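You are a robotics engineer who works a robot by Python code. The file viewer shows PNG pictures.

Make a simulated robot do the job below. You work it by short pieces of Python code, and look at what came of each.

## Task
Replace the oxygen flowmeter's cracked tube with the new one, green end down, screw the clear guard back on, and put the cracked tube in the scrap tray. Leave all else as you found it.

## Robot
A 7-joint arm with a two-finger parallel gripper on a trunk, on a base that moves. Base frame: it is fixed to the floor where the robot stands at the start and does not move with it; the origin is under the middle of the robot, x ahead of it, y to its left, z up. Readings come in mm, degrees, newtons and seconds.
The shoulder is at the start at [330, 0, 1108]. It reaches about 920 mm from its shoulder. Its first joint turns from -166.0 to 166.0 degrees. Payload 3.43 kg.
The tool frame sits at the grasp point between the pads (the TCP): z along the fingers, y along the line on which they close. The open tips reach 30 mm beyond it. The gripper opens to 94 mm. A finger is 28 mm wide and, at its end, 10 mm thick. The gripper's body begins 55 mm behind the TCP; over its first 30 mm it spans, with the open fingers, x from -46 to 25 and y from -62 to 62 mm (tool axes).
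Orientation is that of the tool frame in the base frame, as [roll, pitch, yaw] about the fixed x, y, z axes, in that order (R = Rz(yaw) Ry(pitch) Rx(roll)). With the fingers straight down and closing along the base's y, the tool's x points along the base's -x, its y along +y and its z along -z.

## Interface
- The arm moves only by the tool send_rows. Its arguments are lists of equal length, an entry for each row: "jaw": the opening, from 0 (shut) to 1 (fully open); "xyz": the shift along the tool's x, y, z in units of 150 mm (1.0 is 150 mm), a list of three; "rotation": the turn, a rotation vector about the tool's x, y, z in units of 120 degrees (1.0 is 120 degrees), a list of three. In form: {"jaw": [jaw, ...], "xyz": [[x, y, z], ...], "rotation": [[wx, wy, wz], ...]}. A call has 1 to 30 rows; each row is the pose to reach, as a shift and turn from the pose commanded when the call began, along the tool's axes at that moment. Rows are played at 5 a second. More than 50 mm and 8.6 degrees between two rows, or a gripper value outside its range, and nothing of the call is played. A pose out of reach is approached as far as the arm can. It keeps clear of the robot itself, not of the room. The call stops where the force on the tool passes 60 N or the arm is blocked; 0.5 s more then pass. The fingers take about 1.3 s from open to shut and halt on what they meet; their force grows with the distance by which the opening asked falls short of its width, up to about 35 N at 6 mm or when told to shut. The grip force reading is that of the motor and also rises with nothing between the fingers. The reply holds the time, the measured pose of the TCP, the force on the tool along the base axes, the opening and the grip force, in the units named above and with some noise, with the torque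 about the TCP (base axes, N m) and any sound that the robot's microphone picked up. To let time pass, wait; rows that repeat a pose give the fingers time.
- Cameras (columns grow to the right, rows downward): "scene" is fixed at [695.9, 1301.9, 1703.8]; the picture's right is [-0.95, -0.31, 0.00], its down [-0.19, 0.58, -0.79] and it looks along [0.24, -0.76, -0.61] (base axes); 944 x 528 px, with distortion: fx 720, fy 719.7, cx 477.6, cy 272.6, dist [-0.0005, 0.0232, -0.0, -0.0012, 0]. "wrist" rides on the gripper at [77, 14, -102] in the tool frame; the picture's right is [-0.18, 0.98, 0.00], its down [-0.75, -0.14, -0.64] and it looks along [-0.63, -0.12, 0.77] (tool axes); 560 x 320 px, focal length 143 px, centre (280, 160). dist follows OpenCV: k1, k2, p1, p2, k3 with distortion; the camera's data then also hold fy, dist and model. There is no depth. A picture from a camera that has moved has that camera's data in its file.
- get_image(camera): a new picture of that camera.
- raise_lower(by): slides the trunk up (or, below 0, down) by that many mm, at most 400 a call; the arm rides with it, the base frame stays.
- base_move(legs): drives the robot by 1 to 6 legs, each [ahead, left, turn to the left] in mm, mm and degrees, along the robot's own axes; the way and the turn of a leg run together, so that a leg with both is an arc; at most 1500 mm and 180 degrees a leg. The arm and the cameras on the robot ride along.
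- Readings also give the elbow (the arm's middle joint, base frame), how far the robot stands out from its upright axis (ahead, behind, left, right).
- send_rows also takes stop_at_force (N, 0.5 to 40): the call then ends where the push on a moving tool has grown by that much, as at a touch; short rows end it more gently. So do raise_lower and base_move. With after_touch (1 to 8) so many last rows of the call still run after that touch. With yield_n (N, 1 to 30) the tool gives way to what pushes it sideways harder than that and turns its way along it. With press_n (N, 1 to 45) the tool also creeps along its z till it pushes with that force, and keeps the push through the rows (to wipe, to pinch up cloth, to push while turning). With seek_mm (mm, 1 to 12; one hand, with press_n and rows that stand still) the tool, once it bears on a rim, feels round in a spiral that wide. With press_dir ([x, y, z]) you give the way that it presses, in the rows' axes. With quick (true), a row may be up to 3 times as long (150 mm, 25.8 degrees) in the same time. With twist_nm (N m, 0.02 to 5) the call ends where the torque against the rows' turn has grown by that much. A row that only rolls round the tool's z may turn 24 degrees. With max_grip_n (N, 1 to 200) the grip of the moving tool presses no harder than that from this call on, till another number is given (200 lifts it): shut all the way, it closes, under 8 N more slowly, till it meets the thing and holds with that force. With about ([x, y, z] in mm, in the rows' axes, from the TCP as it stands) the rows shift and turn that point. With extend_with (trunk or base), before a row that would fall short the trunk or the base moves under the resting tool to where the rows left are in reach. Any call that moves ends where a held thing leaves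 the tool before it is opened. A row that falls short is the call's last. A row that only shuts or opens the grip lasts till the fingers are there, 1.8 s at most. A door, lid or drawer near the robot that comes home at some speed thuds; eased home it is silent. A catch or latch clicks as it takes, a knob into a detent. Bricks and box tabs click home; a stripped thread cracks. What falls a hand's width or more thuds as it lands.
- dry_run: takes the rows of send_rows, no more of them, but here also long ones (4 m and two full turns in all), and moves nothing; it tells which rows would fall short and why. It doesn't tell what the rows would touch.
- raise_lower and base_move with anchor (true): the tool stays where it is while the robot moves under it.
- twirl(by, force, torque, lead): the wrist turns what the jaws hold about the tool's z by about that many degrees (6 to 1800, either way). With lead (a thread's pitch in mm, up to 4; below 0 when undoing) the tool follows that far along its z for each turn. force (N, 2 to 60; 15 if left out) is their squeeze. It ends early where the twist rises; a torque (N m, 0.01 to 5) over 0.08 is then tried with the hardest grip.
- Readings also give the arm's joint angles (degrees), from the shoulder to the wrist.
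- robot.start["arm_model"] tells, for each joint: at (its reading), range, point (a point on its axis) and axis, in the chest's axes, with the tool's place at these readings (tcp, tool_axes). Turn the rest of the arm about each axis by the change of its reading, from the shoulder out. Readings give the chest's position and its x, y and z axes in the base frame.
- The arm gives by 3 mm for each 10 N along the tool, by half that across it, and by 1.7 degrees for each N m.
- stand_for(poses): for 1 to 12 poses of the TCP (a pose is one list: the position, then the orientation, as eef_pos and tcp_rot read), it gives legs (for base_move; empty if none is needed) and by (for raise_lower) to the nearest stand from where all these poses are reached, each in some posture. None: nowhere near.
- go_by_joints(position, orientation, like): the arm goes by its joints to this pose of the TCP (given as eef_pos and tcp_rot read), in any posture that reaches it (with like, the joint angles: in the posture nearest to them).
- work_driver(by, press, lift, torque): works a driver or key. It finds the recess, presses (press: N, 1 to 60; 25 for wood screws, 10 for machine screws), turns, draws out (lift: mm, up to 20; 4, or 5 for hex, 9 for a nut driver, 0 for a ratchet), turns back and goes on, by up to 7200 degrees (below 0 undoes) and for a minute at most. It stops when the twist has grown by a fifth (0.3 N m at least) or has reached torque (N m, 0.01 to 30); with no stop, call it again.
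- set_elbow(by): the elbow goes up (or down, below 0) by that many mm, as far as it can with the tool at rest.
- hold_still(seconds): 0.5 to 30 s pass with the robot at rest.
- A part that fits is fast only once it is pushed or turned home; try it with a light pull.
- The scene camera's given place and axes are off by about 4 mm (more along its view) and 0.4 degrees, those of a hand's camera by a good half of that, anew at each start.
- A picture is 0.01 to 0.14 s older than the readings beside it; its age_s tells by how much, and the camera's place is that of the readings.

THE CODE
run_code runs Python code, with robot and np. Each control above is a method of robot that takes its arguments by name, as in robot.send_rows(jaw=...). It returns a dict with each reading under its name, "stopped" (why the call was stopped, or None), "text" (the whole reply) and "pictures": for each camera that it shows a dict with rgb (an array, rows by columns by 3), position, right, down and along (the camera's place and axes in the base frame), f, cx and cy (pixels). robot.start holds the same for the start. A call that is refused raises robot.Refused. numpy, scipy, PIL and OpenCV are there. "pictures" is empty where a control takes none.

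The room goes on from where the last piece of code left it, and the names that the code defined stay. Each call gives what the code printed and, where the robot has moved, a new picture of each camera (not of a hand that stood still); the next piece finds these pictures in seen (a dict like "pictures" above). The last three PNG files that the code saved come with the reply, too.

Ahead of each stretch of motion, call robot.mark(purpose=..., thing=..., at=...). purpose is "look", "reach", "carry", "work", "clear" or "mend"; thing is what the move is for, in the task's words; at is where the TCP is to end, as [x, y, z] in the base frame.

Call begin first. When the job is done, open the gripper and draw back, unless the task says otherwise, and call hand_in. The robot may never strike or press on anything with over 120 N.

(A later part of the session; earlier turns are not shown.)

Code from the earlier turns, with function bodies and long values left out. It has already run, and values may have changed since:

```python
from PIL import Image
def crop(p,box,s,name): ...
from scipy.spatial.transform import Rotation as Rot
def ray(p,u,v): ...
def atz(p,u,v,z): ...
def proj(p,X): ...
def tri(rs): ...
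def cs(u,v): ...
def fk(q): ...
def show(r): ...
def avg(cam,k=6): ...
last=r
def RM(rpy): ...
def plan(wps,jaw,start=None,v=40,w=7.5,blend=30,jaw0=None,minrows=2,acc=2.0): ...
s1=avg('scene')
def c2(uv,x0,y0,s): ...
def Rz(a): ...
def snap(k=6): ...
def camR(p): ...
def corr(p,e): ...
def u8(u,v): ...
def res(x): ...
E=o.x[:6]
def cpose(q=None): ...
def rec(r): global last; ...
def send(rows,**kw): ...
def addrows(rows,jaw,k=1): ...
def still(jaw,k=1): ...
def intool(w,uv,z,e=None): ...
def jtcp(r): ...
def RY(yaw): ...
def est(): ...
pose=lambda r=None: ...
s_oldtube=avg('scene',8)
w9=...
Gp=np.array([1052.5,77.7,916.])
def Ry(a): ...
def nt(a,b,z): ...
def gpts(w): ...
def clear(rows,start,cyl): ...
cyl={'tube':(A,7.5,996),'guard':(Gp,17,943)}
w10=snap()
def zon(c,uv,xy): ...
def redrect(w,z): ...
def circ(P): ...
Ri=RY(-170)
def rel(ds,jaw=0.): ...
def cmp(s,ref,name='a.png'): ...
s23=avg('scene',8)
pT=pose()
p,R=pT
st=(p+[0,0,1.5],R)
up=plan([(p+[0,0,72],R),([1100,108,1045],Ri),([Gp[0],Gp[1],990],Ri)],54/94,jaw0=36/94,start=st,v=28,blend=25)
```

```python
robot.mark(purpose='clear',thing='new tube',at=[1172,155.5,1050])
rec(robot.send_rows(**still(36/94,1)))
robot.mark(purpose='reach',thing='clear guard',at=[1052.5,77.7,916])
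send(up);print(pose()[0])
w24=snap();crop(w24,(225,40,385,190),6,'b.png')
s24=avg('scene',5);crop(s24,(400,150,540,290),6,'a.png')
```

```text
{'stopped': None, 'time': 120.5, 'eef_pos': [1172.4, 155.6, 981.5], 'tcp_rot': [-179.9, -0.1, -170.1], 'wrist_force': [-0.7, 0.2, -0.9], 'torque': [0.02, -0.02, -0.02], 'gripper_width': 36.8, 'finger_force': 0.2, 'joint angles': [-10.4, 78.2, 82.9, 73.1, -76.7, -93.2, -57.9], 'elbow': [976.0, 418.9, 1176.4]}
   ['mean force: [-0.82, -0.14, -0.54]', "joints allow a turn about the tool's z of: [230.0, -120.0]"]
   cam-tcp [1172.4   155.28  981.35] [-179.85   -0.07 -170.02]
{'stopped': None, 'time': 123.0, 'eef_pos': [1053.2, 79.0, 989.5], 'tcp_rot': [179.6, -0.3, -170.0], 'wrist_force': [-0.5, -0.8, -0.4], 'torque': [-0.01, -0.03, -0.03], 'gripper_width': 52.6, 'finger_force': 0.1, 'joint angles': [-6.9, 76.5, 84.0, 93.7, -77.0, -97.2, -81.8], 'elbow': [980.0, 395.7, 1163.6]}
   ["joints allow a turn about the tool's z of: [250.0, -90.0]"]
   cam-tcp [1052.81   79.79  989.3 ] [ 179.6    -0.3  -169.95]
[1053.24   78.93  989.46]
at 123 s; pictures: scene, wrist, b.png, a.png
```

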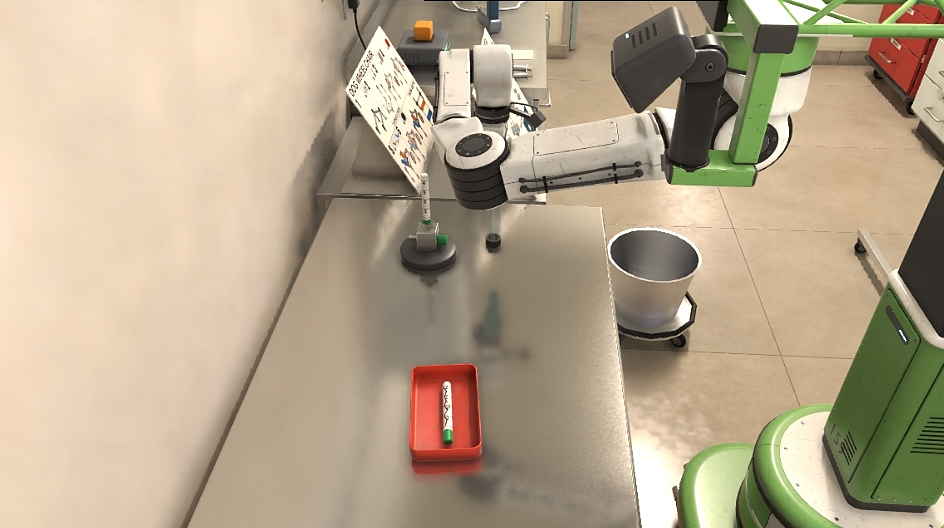

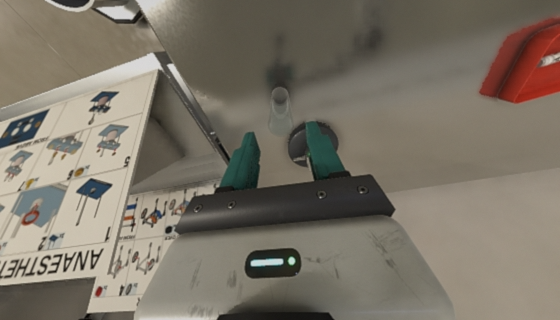

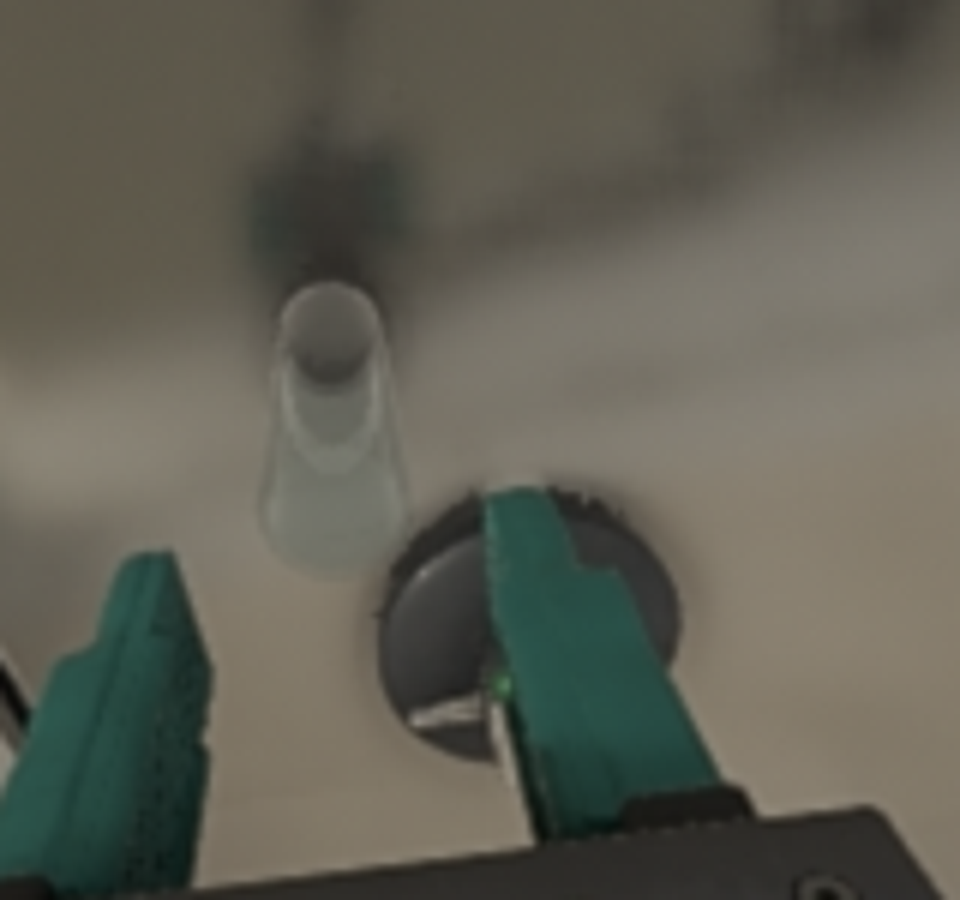

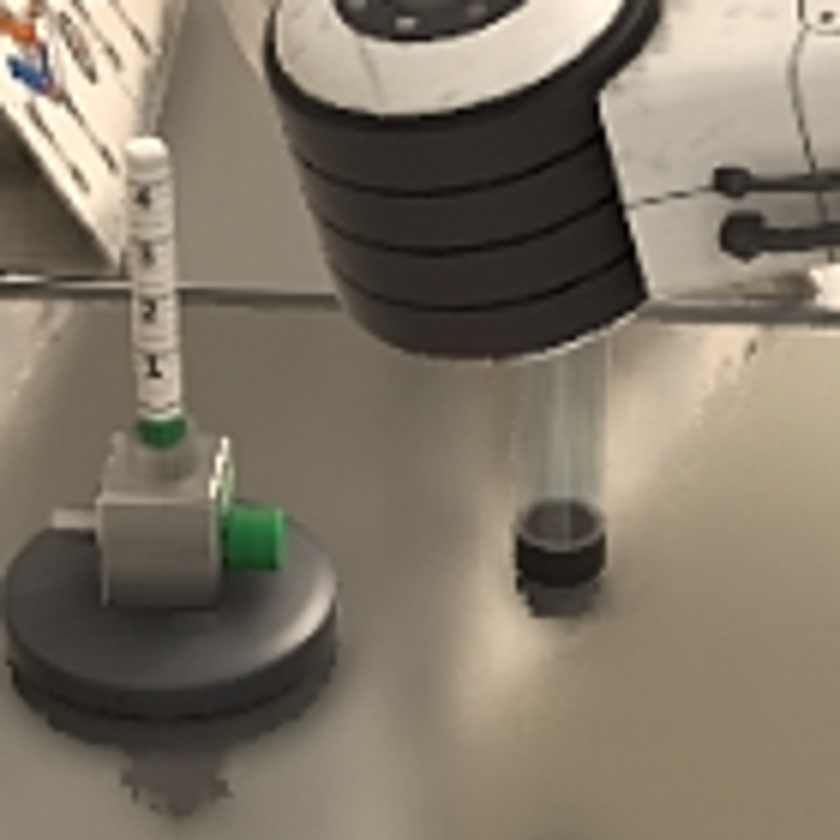

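```python
u6=lambda u,v:(225+u/6,40+v/6)
X,e=tri([ray(corr(w10,E),*u6(331,332)),ray(corr(w24,E),*u6(329.5,334))]);print(X,e)
X2,e=tri([ray(corr(w10,E),*u6(333,503)),ray(corr(w24,E),*u6(333,510))]);print(X2,e)
print(intool(w9,u6(336,427),X[2]))
pc,Rc=cpose();print(pc)
```

```text
[1052.36   79.06  812.04] [np.float64(0.8862667339926675), np.float64(0.886266733992572)]
[1052.93   78.98  931.97] [np.float64(0.9018597222262075), np.float64(0.9018597222263056)]
(array([1052.73,   77.78,  812.04]), array([ -1.04,   0.16, 104.4 ]))
[1052.81   79.79  989.3 ]
at 123 s; pictures: none, as the robot has not moved
```

```python
p,R=pose()
Rh=Rot.from_matrix([R,Ri]).mean().as_matrix()
send(plan([([p[0]-.3,p[1]-.4,915],Rh)],46/94,jaw0=54/94,start=(p,R),v=20));print(pose()[0])
w25=snap()
ims=[Image.fromarray(q['rgb']).crop((245,90,320,190)).resize((75*8,100*8),Image.BICUBIC) for q in(w25,w9)]
Image.fromarray(np.hstack([np.array(i) for i in ims])).save('a.png')
```

```text
{'stopped': None, 'time': 124.6, 'eef_pos': [1051.8, 76.7, 913.9], 'tcp_rot': [179.9, 0.2, -170.0], 'wrist_force': [0.3, 0.7, -0.3], 'torque': [-0.04, -0.02, 0.01], 'gripper_width': 45.4, 'finger_force': 0.1, 'joint angles': [-7.6, 70.9, 89.3, 91.7, -70.7, -91.2, -80.1], 'elbow': [968.5, 395.3, 1126.8]}
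   ["joints allow a turn about the tool's z of: [250.0, -100.0]"]
   cam-tcp [1051.99   77.02  915.55] [ 179.95    0.19 -170.02]
[1051.71   76.99  915.57]
at 125 s; pictures: scene, wrist, a.png
```

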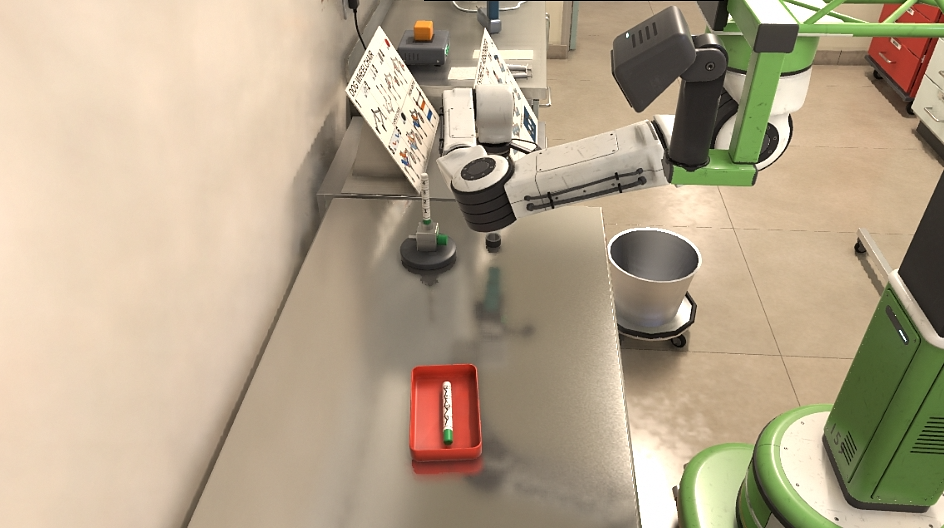

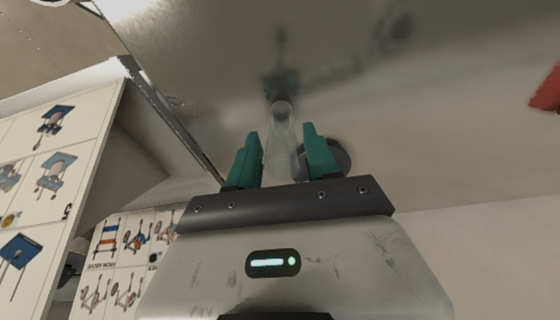

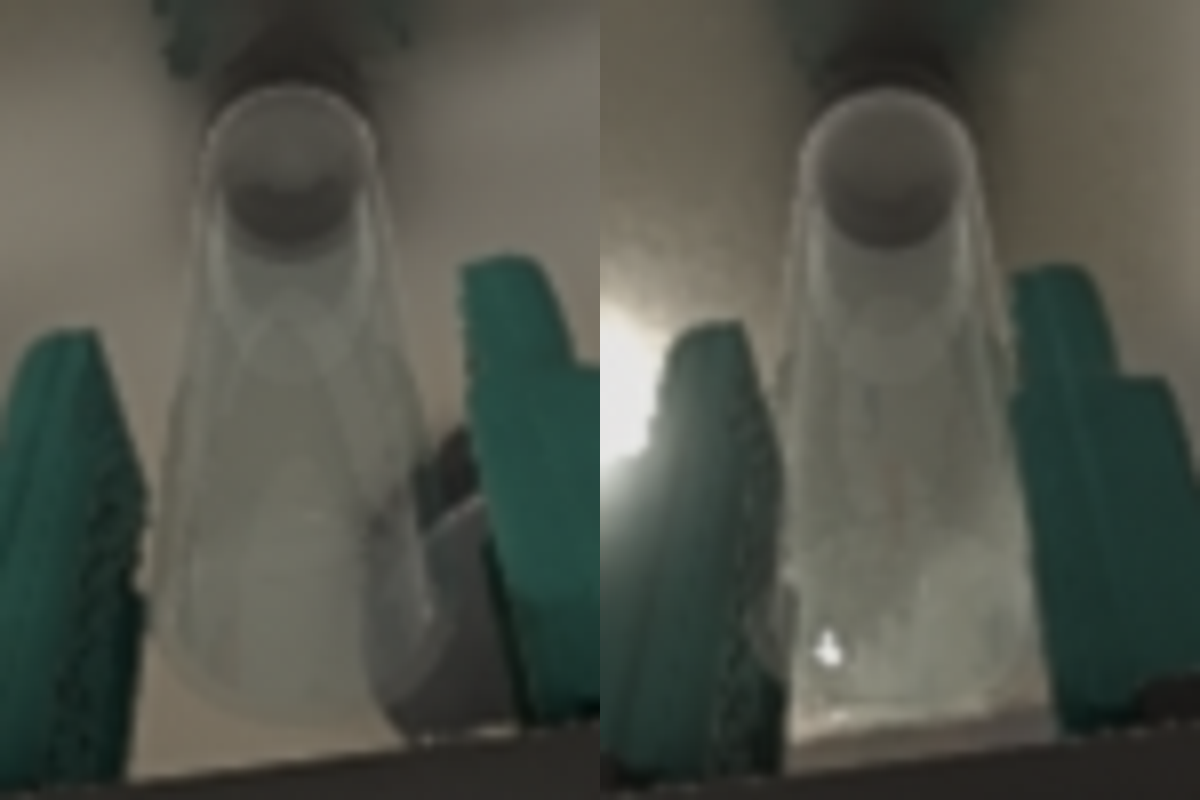

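```python
send(dict(jaw=[0.,0.,0.],xyz=[[0,.7/150,0]]*3,rotation=[[0,0,0]]*3),max_grip_n=20)
if 31<last['gripper_width']<35:
    robot.mark(purpose='carry',thing='clear guard',at=[1171.7,155.6,990])
    A=np.array([1171.6,155.6]);st=pose();p=st[0]
    rows=plan([(p+[0,0,60],Ri),([1095,105,1125],Ri),([1150,141,1130],Ri),([*A,1120],Ri)],0,start=st,v=30,blend=35)
    P=np.array([p+st[1]@np.array(x)*150 for x in rows['xyz']]);print([(round(np.linalg.norm(q[:2]-A)),round(q[2]-114)) for q in P])
    send(rows);print(pose()[0])
    w26=snap();crop(w26,(245,65,320,150),10,'b.png')
    s26=avg('scene',8);crop(s26,(396,140,456,250),9,'a.png')
```

```text
{'stopped': None, 'time': 126.3, 'eef_pos': [1051.8, 78.2, 916.5], 'tcp_rot': [179.8, 0.1, -170.0], 'wrist_force': [-1.2, 0.2, 1.7], 'torque': [-0.02, -0.01, -0.01], 'gripper_width': 32.9, 'finger_force': 21.3, 'joint angles': [-7.7, 70.9, 89.2, 91.7, -70.7, -91.3, -80.0], 'elbow': [968.5, 395.3, 1126.8]}
   ['mean force: [-0.46, -0.35, 1.38]', "joints allow a turn about the tool's z of: [250.0, -100.0]"]
   cam-tcp [1052.1    78.2   917.54] [ 179.89   -0.02 -169.84]
[(143, 813), (143, 831), (140, 859), (134, 886), (125, 913), (116, 940), (107, 966), (96, 991), (79, 1007), (54, 1014), (27, 1013), (9, 1009), (0, 1006)]
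{'stopped': None, 'time': 129.4, 'eef_pos': [1171.2, 155.2, 1119.4], 'tcp_rot': [179.8, 0.1, -170.0], 'wrist_force': [0.3, -0.4, 0.1], 'torque': [0.01, 0.01, -0.02], 'gripper_width': 32.9, 'finger_force': 20.8, 'joint angles': [-9.5, 89.7, 78.0, 72.8, -86.0, -101.4, -59.2], 'elbow': [980.9, 416.3, 1264.0]}
   ["joints allow a turn about the tool's z of: [230.0, -110.0]"]
   cam-tcp [1172.69  154.63 1118.56] [ 179.94    0.13 -169.94]
[1171.99  155.02 1118.83]
at 129 s; pictures: scene, wrist, b.png, a.png
```

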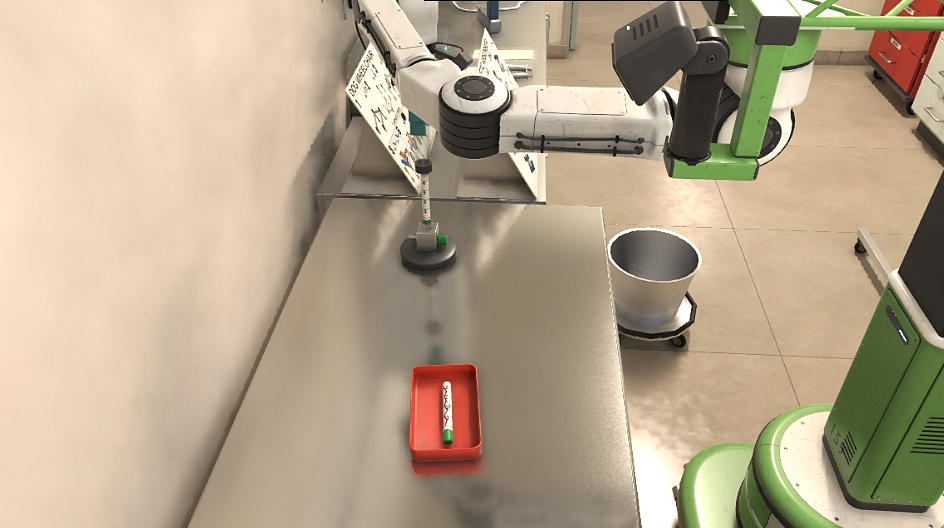

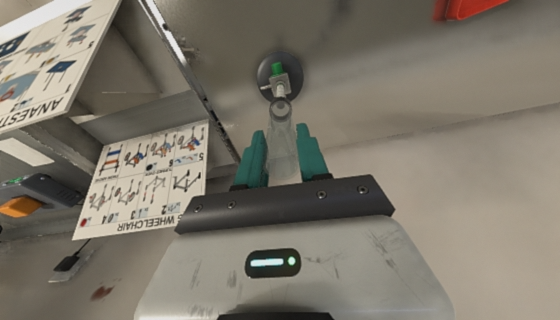

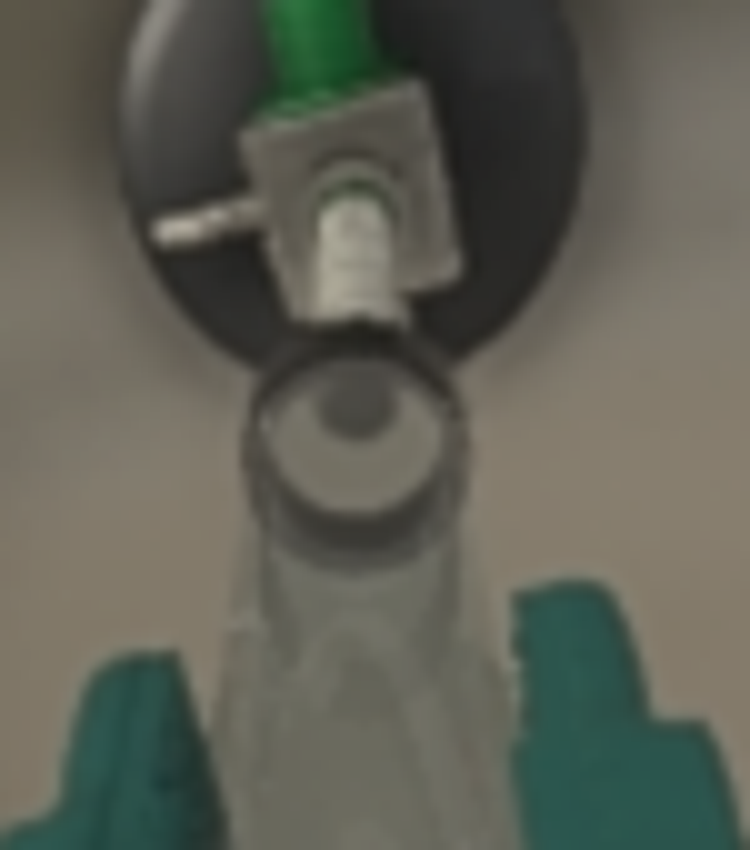

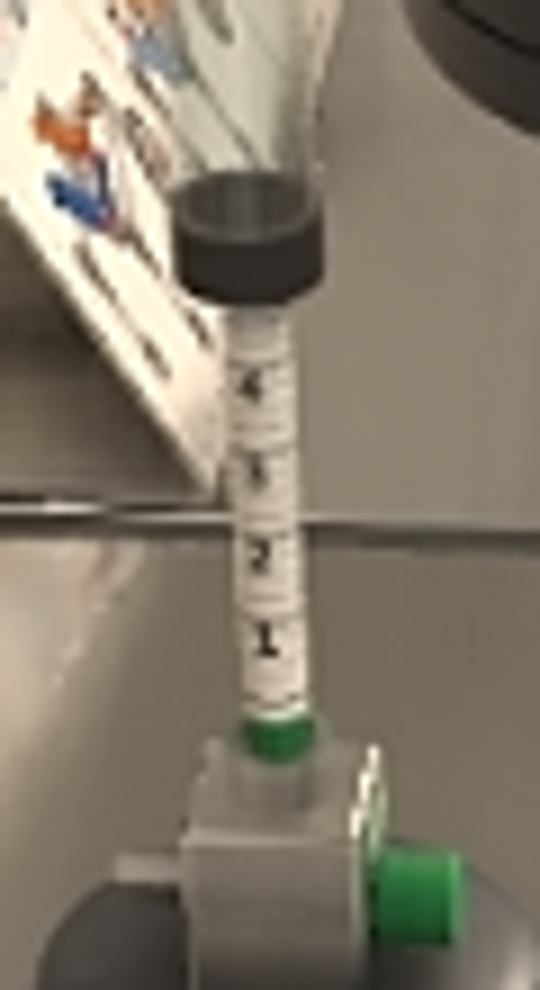

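```python
p,R=pose()
send(plan([([p[0]-.5,p[1]+.4,1002],R)],0,start=(p,R),v=16));print(pose()[0])
w27=snap();crop(w27,(245,65,320,150),10,'b.png')
s27=avg('scene',8);cmp(s27,s1)
```

```text
{'stopped': None, 'time': 131.8, 'eef_pos': [1170.2, 155.1, 1000.9], 'tcp_rot': [179.8, 0.1, -170.0], 'wrist_force': [0.2, -0.7, -0.9], 'torque': [0.01, -0.02, 0.0], 'gripper_width': 32.9, 'finger_force': 20.1, 'joint angles': [-10.6, 80.3, 84.0, 74.0, -78.8, -93.0, -58.9], 'elbow': [974.1, 421.2, 1194.3]}
   ["joints allow a turn about the tool's z of: [230.0, -110.0]"]
   cam-tcp [1172.41  156.21 1000.88] [ 179.93    0.15 -169.97]
[1171.04  155.83 1001.09]
at 132 s; pictures: scene, wrist, b.png, a.png
```

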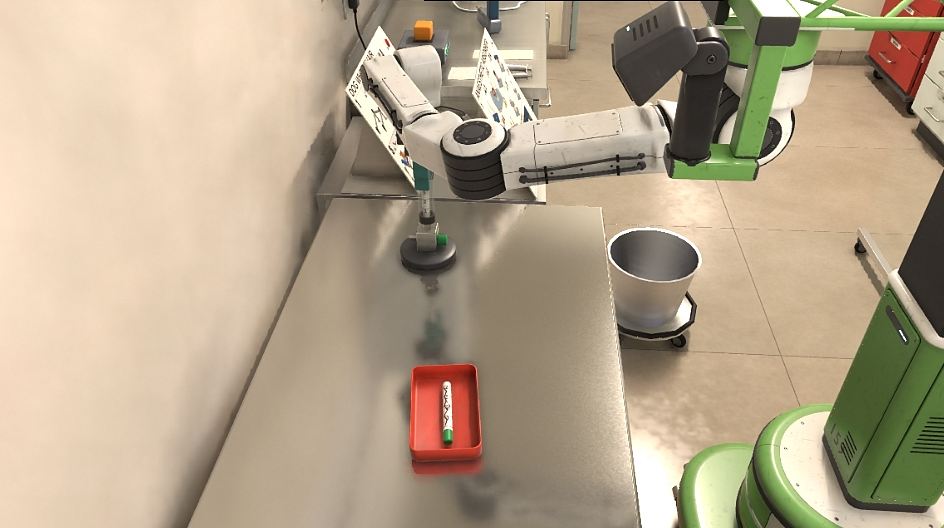

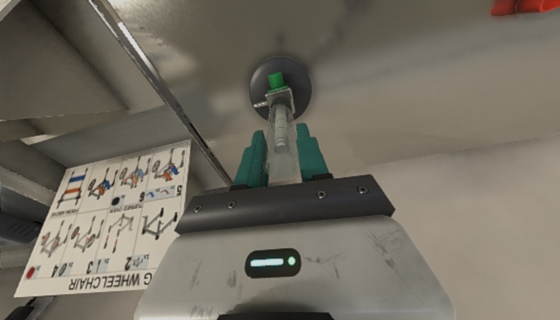

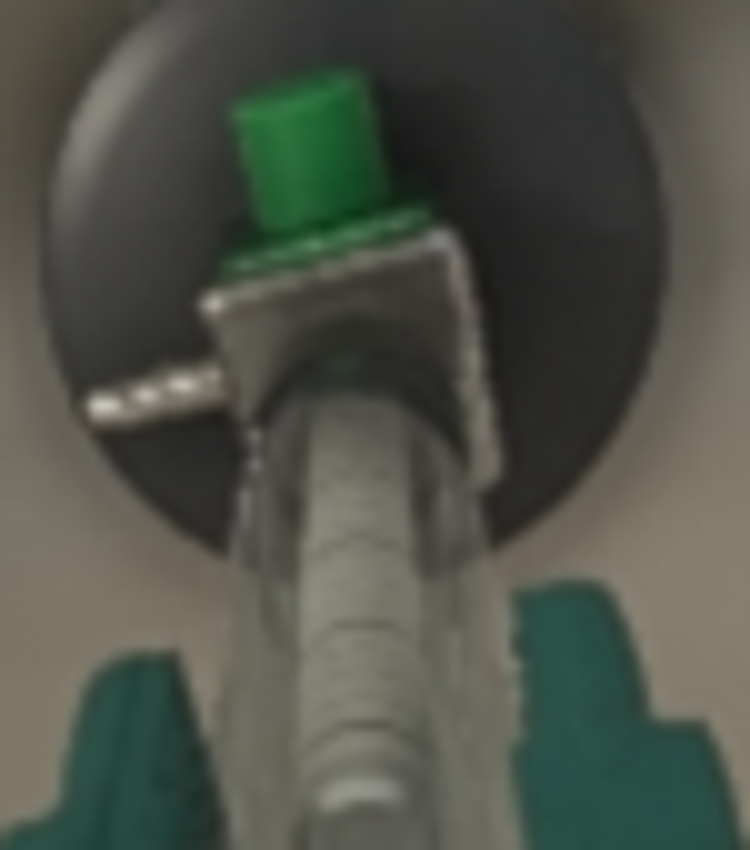

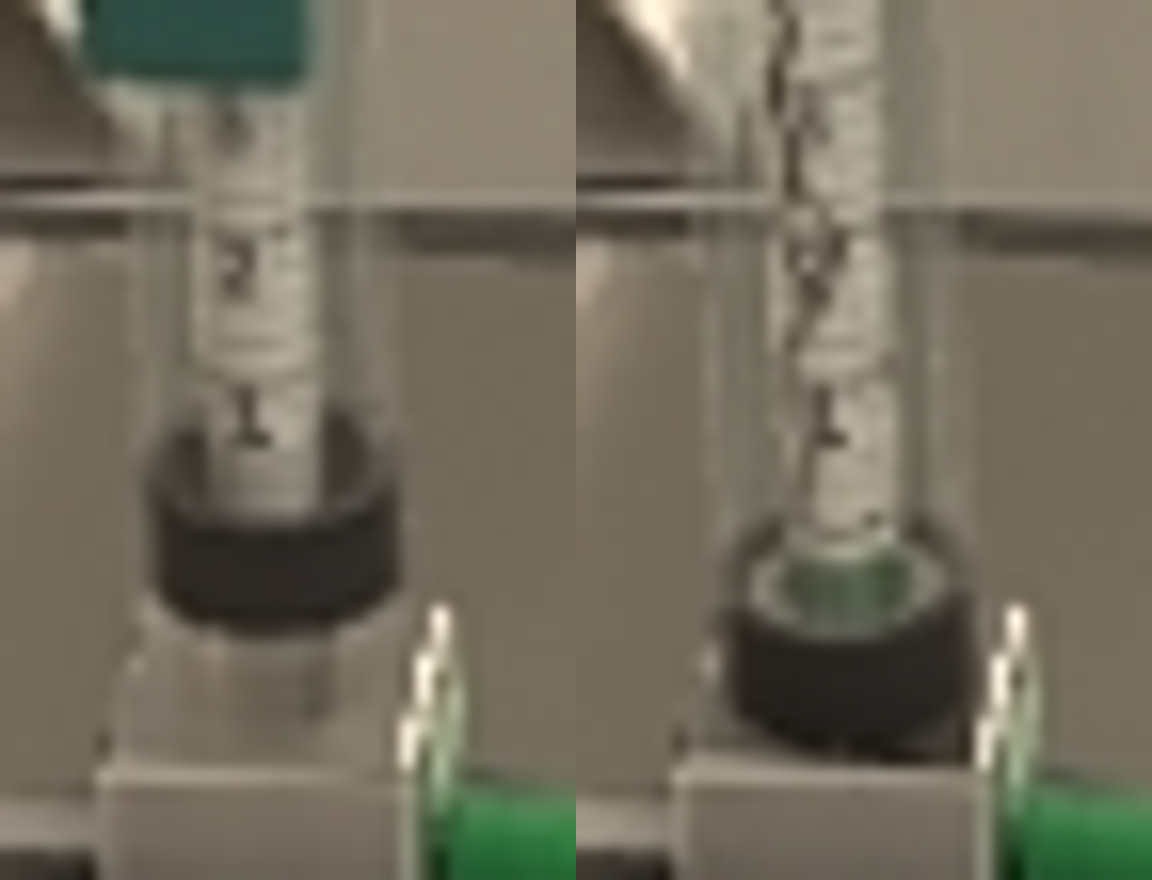

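```python
send(rel([[.8,.3,-z] for z in(1.5,3,5,7,9,10.5,12,13.5,15)]),stop_at_force=4);print(pose()[0])
s28=avg('scene',8);cmp(s28,s1)
w28=snap();crop(w28,(245,65,320,185),7,'b.png')
```

```text
{'stopped': "stopped in row 8: the force on the tool changed by as much as was asked; the commanded pose now lies on the row's line, as far along as the tool got", 'time': 134.0, 'eef_pos': [1172.1, 156.8, 990.3], 'tcp_rot': [179.8, 0.1, -170.0], 'wrist_force': [-0.5, 0.8, -1.5], 'torque': [-0.02, 0.01, -0.01], 'gripper_width': 32.9, 'finger_force': 20.7, 'joint angles': [-10.5, 79.4, 84.3, 73.4, -78.1, -92.4, -58.5], 'elbow': [974.1, 419.0, 1188.0]}
   ["joints allow a turn about the tool's z of: [230.0, -120.0]", "stopped in row 8: the force on the tool changed by as much as was asked; the commanded pose now lies on the row's line, as far along as the tool got"]
   cam-tcp [1173.39  156.3   989.32] [ 179.89    0.03 -169.92]
[1172.34  156.51  990.32]
at 134 s; pictures: scene, wrist, a.png, b.png
```

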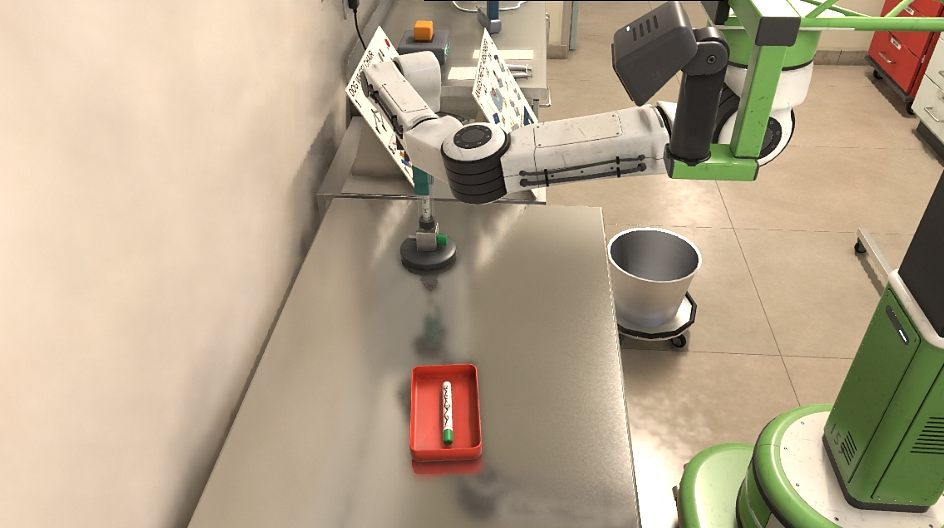

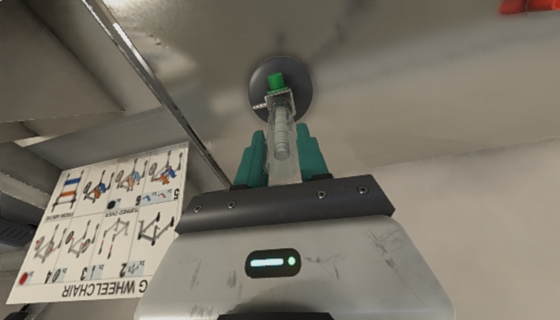

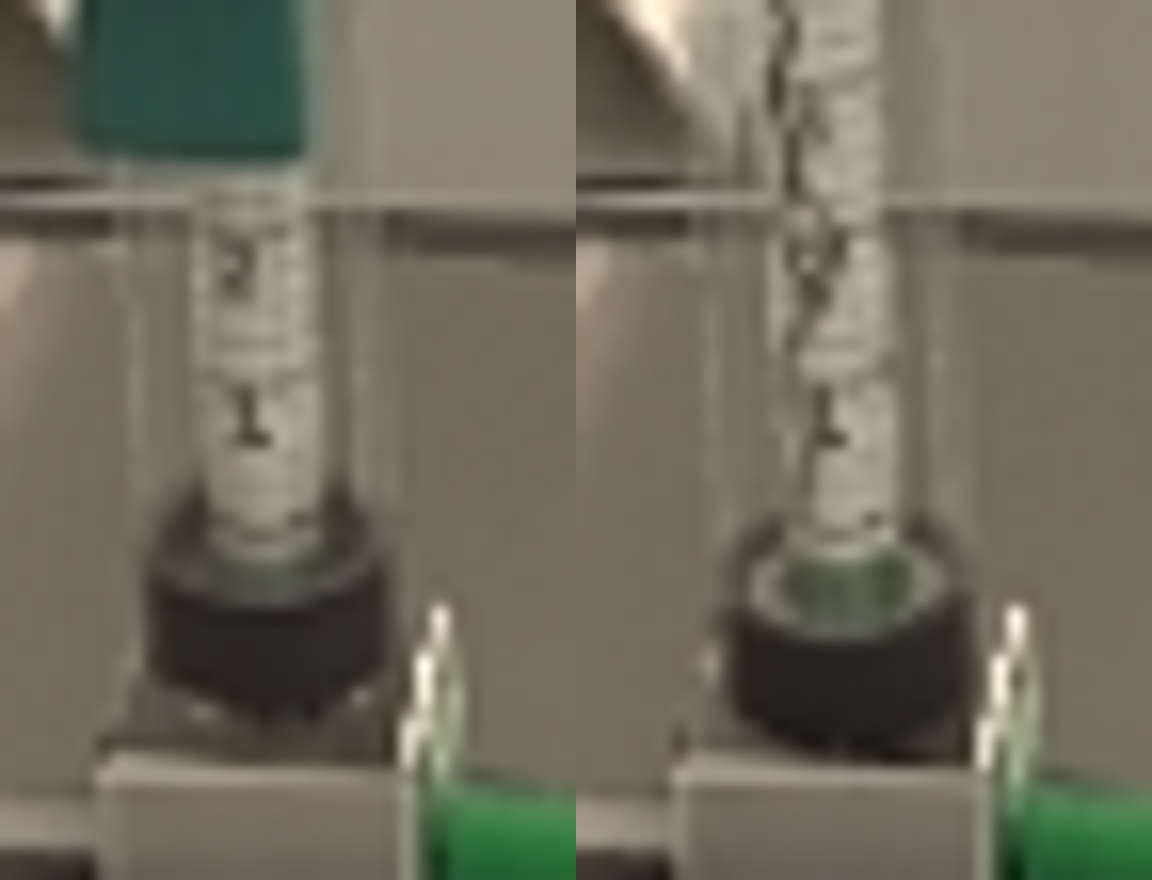

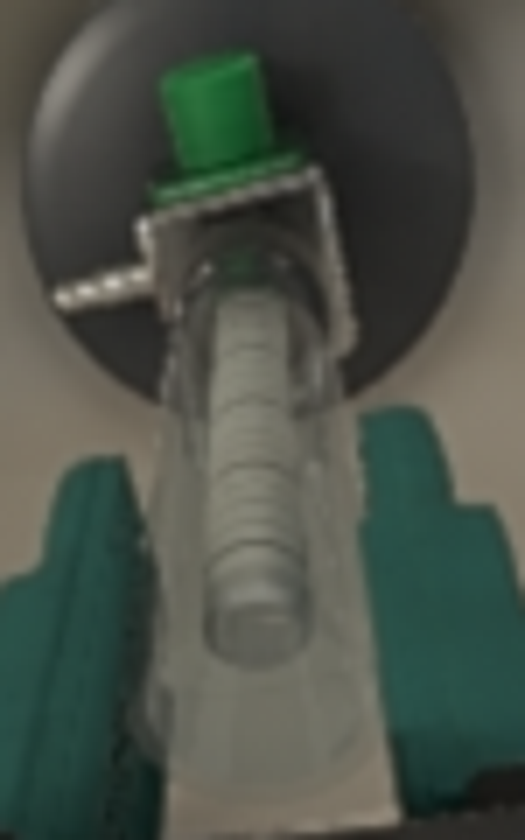

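```python
robot.mark(purpose='work',thing='clear guard',at=[1171.7,155.8,983.5])
rows=rel([[-.15,-.15,-1],[-.3,-.3,-1.8]]);rows['rotation']=[[0,0,3/120],[0,0,8/120]]
send(rows)
r=rec(robot.twirl(by=1260,force=20,torque=0.3,lead=2.3));print(pose()[0])
s29=avg('scene',8);cmp(s29,s1)
w29=snap();crop(w29,(245,65,320,185),7,'b.png')
```

```text
{'stopped': None, 'time': 134.8, 'eef_pos': [1172.0, 156.7, 990.2], 'tcp_rot': [179.9, 0.0, -178.2], 'wrist_force': [2.6, 0.7, 4.0], 'torque': [0.07, 0.03, 0.04], 'gripper_width': 32.9, 'finger_force': 20.7, 'joint angles': [-10.5, 79.4, 84.3, 73.4, -78.1, -92.3, -50.4], 'elbow': [974.8, 418.7, 1188.6]}
   ["joints allow a turn about the tool's z of: [220.0, -120.0]"]
   cam-tcp [1172.17  156.72  991.73] [ 179.97    0.03 -178.08]
{'stopped': 'the twist at the wrist rose to the torque asked for', 'time': 185.3, 'eef_pos': [1172.1, 156.1, 985.6], 'tcp_rot': [-179.9, 0.5, 68.6], 'wrist_force': [-0.4, 0.2, 0.3], 'torque': [0.02, -0.02, 0.0], 'gripper_width': 50.7, 'finger_force': 0.1, 'joint angles': [-6.0, 61.8, 56.8, 75.6, -52.4, -110.4, 70.9], 'elbow': [956.3, 388.5, 1097.0]}
   ['mean force: [-0.04, 0.25, 0.88]', 'fingers rolled: 1071.0', 'strokes: 8', 'stopped: the twist at the wrist rose to the torque asked for']
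   cam-tcp [1171.84  155.89  986.18] [-179.89    0.48   68.68]
[1171.9   156.3   985.96]
at 185 s; pictures: scene, wrist, a.png, b.png
```

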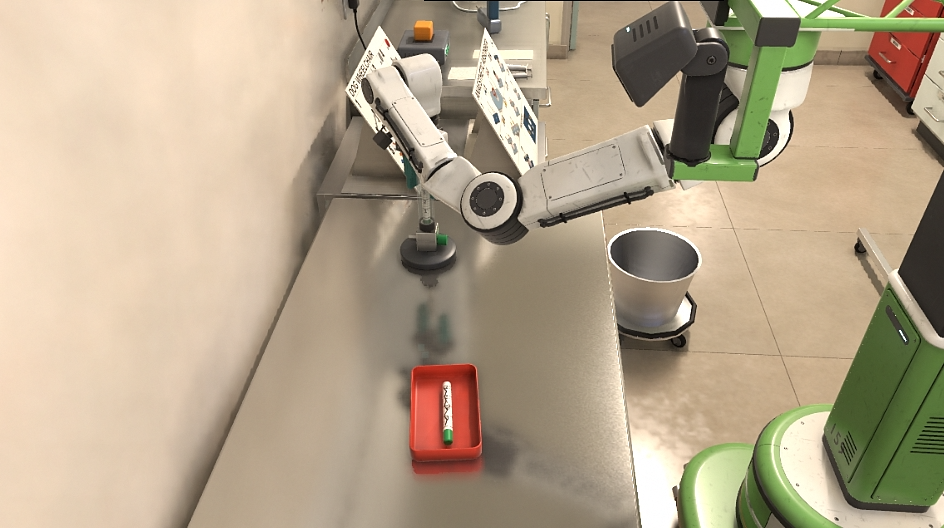

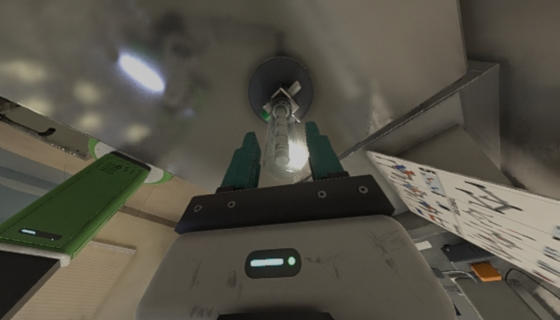

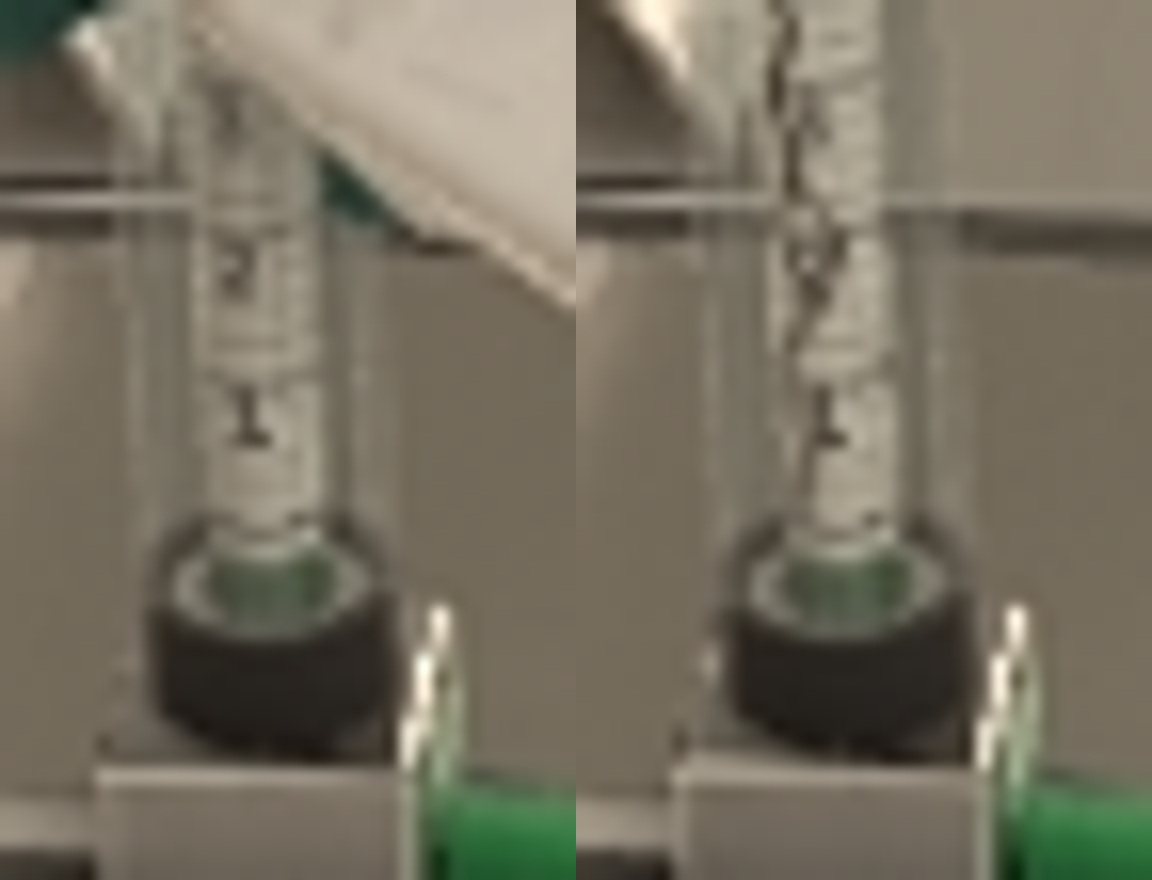

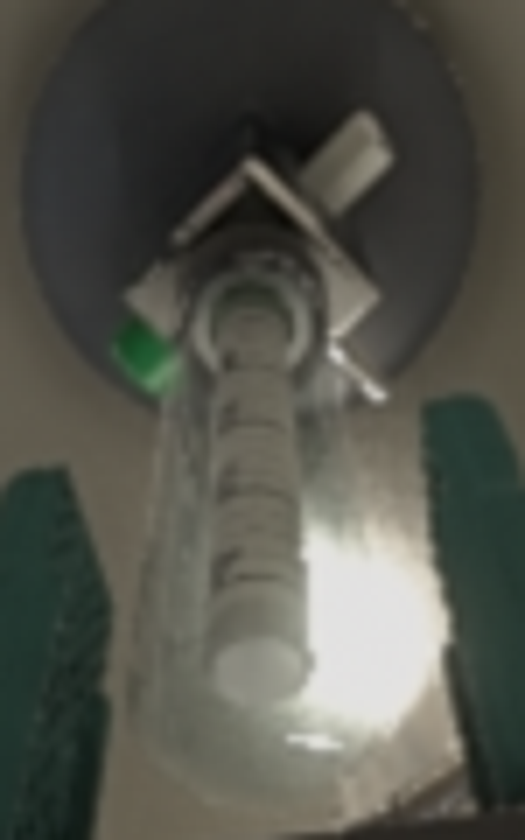

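```python
st=pose();p,R=st
rows=plan([(p+[0,0,90],R),([1000,200,1130],RY(125))],1.0,jaw0=52/94,start=st,v=30,blend=25)
d=robot.dry_run(**rows)['text'];print(d,clear(rows,st,{'g':(A,17,1008)}))
if 'every row' in d:
    robot.mark(purpose='clear',thing='clear guard',at=[1000,200,1130])
    send(rows)
    s30=avg('scene',8)
    ims=[Image.fromarray(q['rgb']).crop((392,160,466,280)).resize((74*8,120*8),Image.BICUBIC) for q in(s30,s1)]
    Image.fromarray(np.hstack([np.array(i) for i in ims])).save('a.png')
    crop(w24,(470,15,560,110),8,'b.png')
```

```text
every row is in reach ({'g': 10.6}, np.float64(965.3))
{'stopped': None, 'time': 188.3, 'eef_pos': [996.8, 200.0, 1130.9], 'tcp_rot': [179.9, 0.1, 125.5], 'wrist_force': [0.2, 0.1, -0.7], 'torque': [-0.02, 0.02, -0.04], 'gripper_width': 93.9, 'finger_force': 0.1, 'joint angles': [-27.1, 93.2, 79.2, 113.2, -97.1, -98.5, -18.7], 'elbow': [928.9, 518.6, 1282.0]}
   ["joints allow a turn about the tool's z of: [190.0, -160.0]"]
   cam-tcp [ 999.21  200.17 1130.78] [179.89   0.23 125.49]
at 188 s; pictures: scene, wrist, a.png, b.png
```

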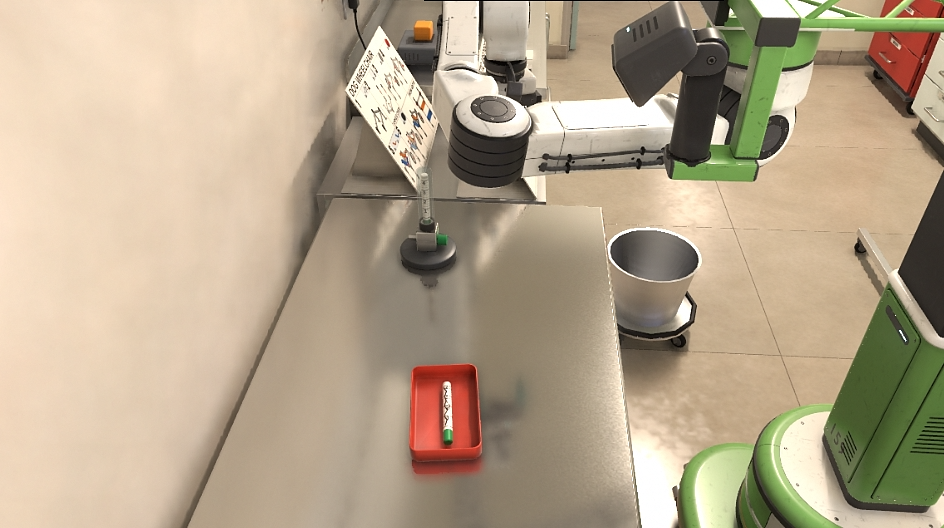

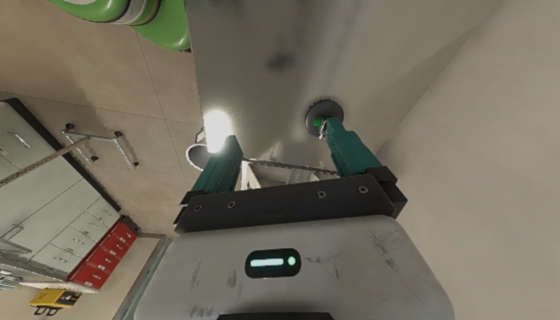

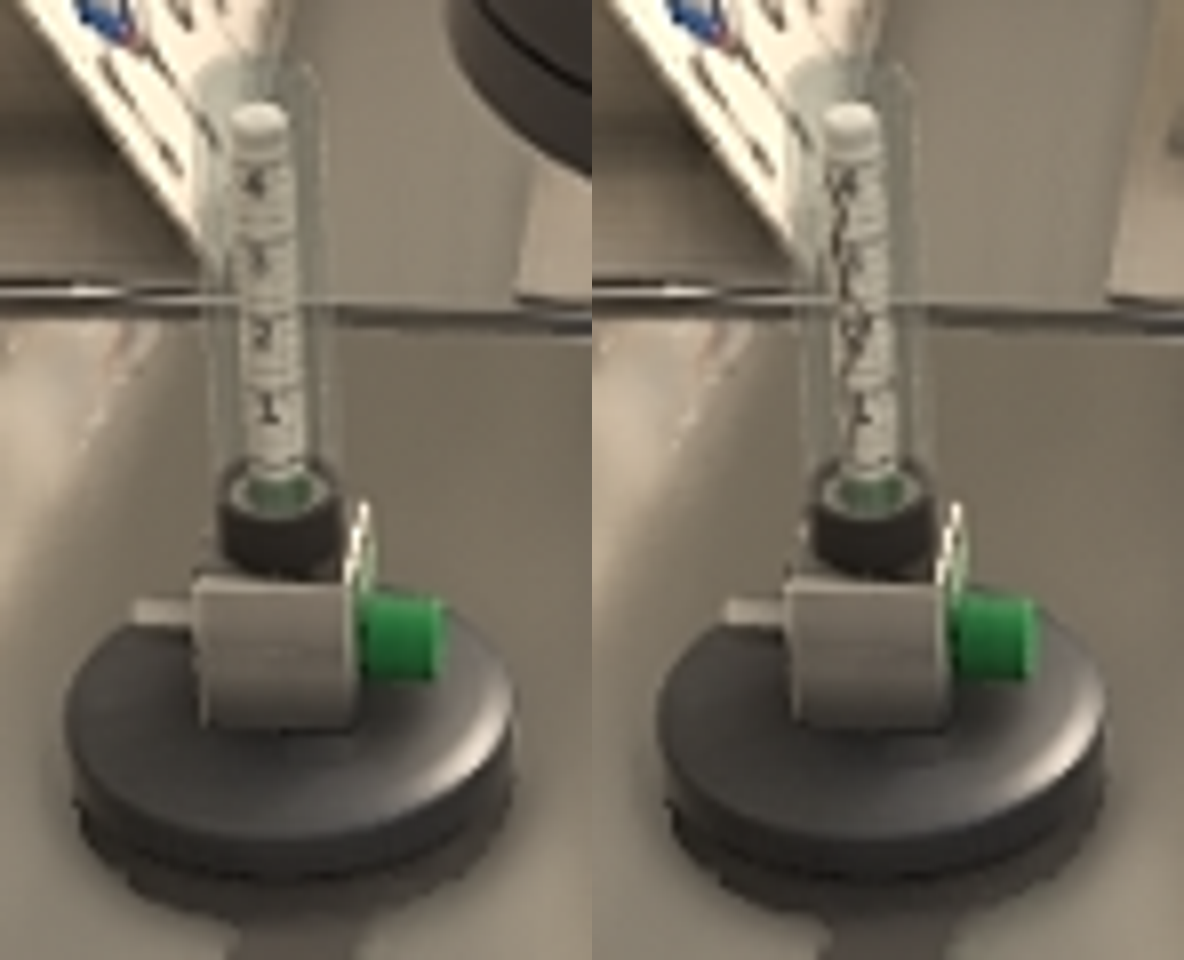

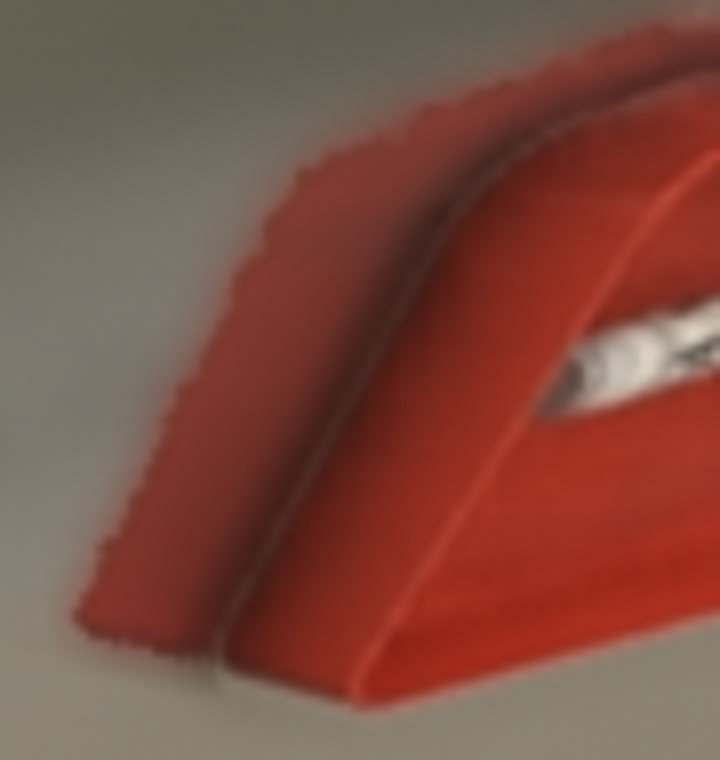

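Request:
hand_in()

```text
Handed in.
```

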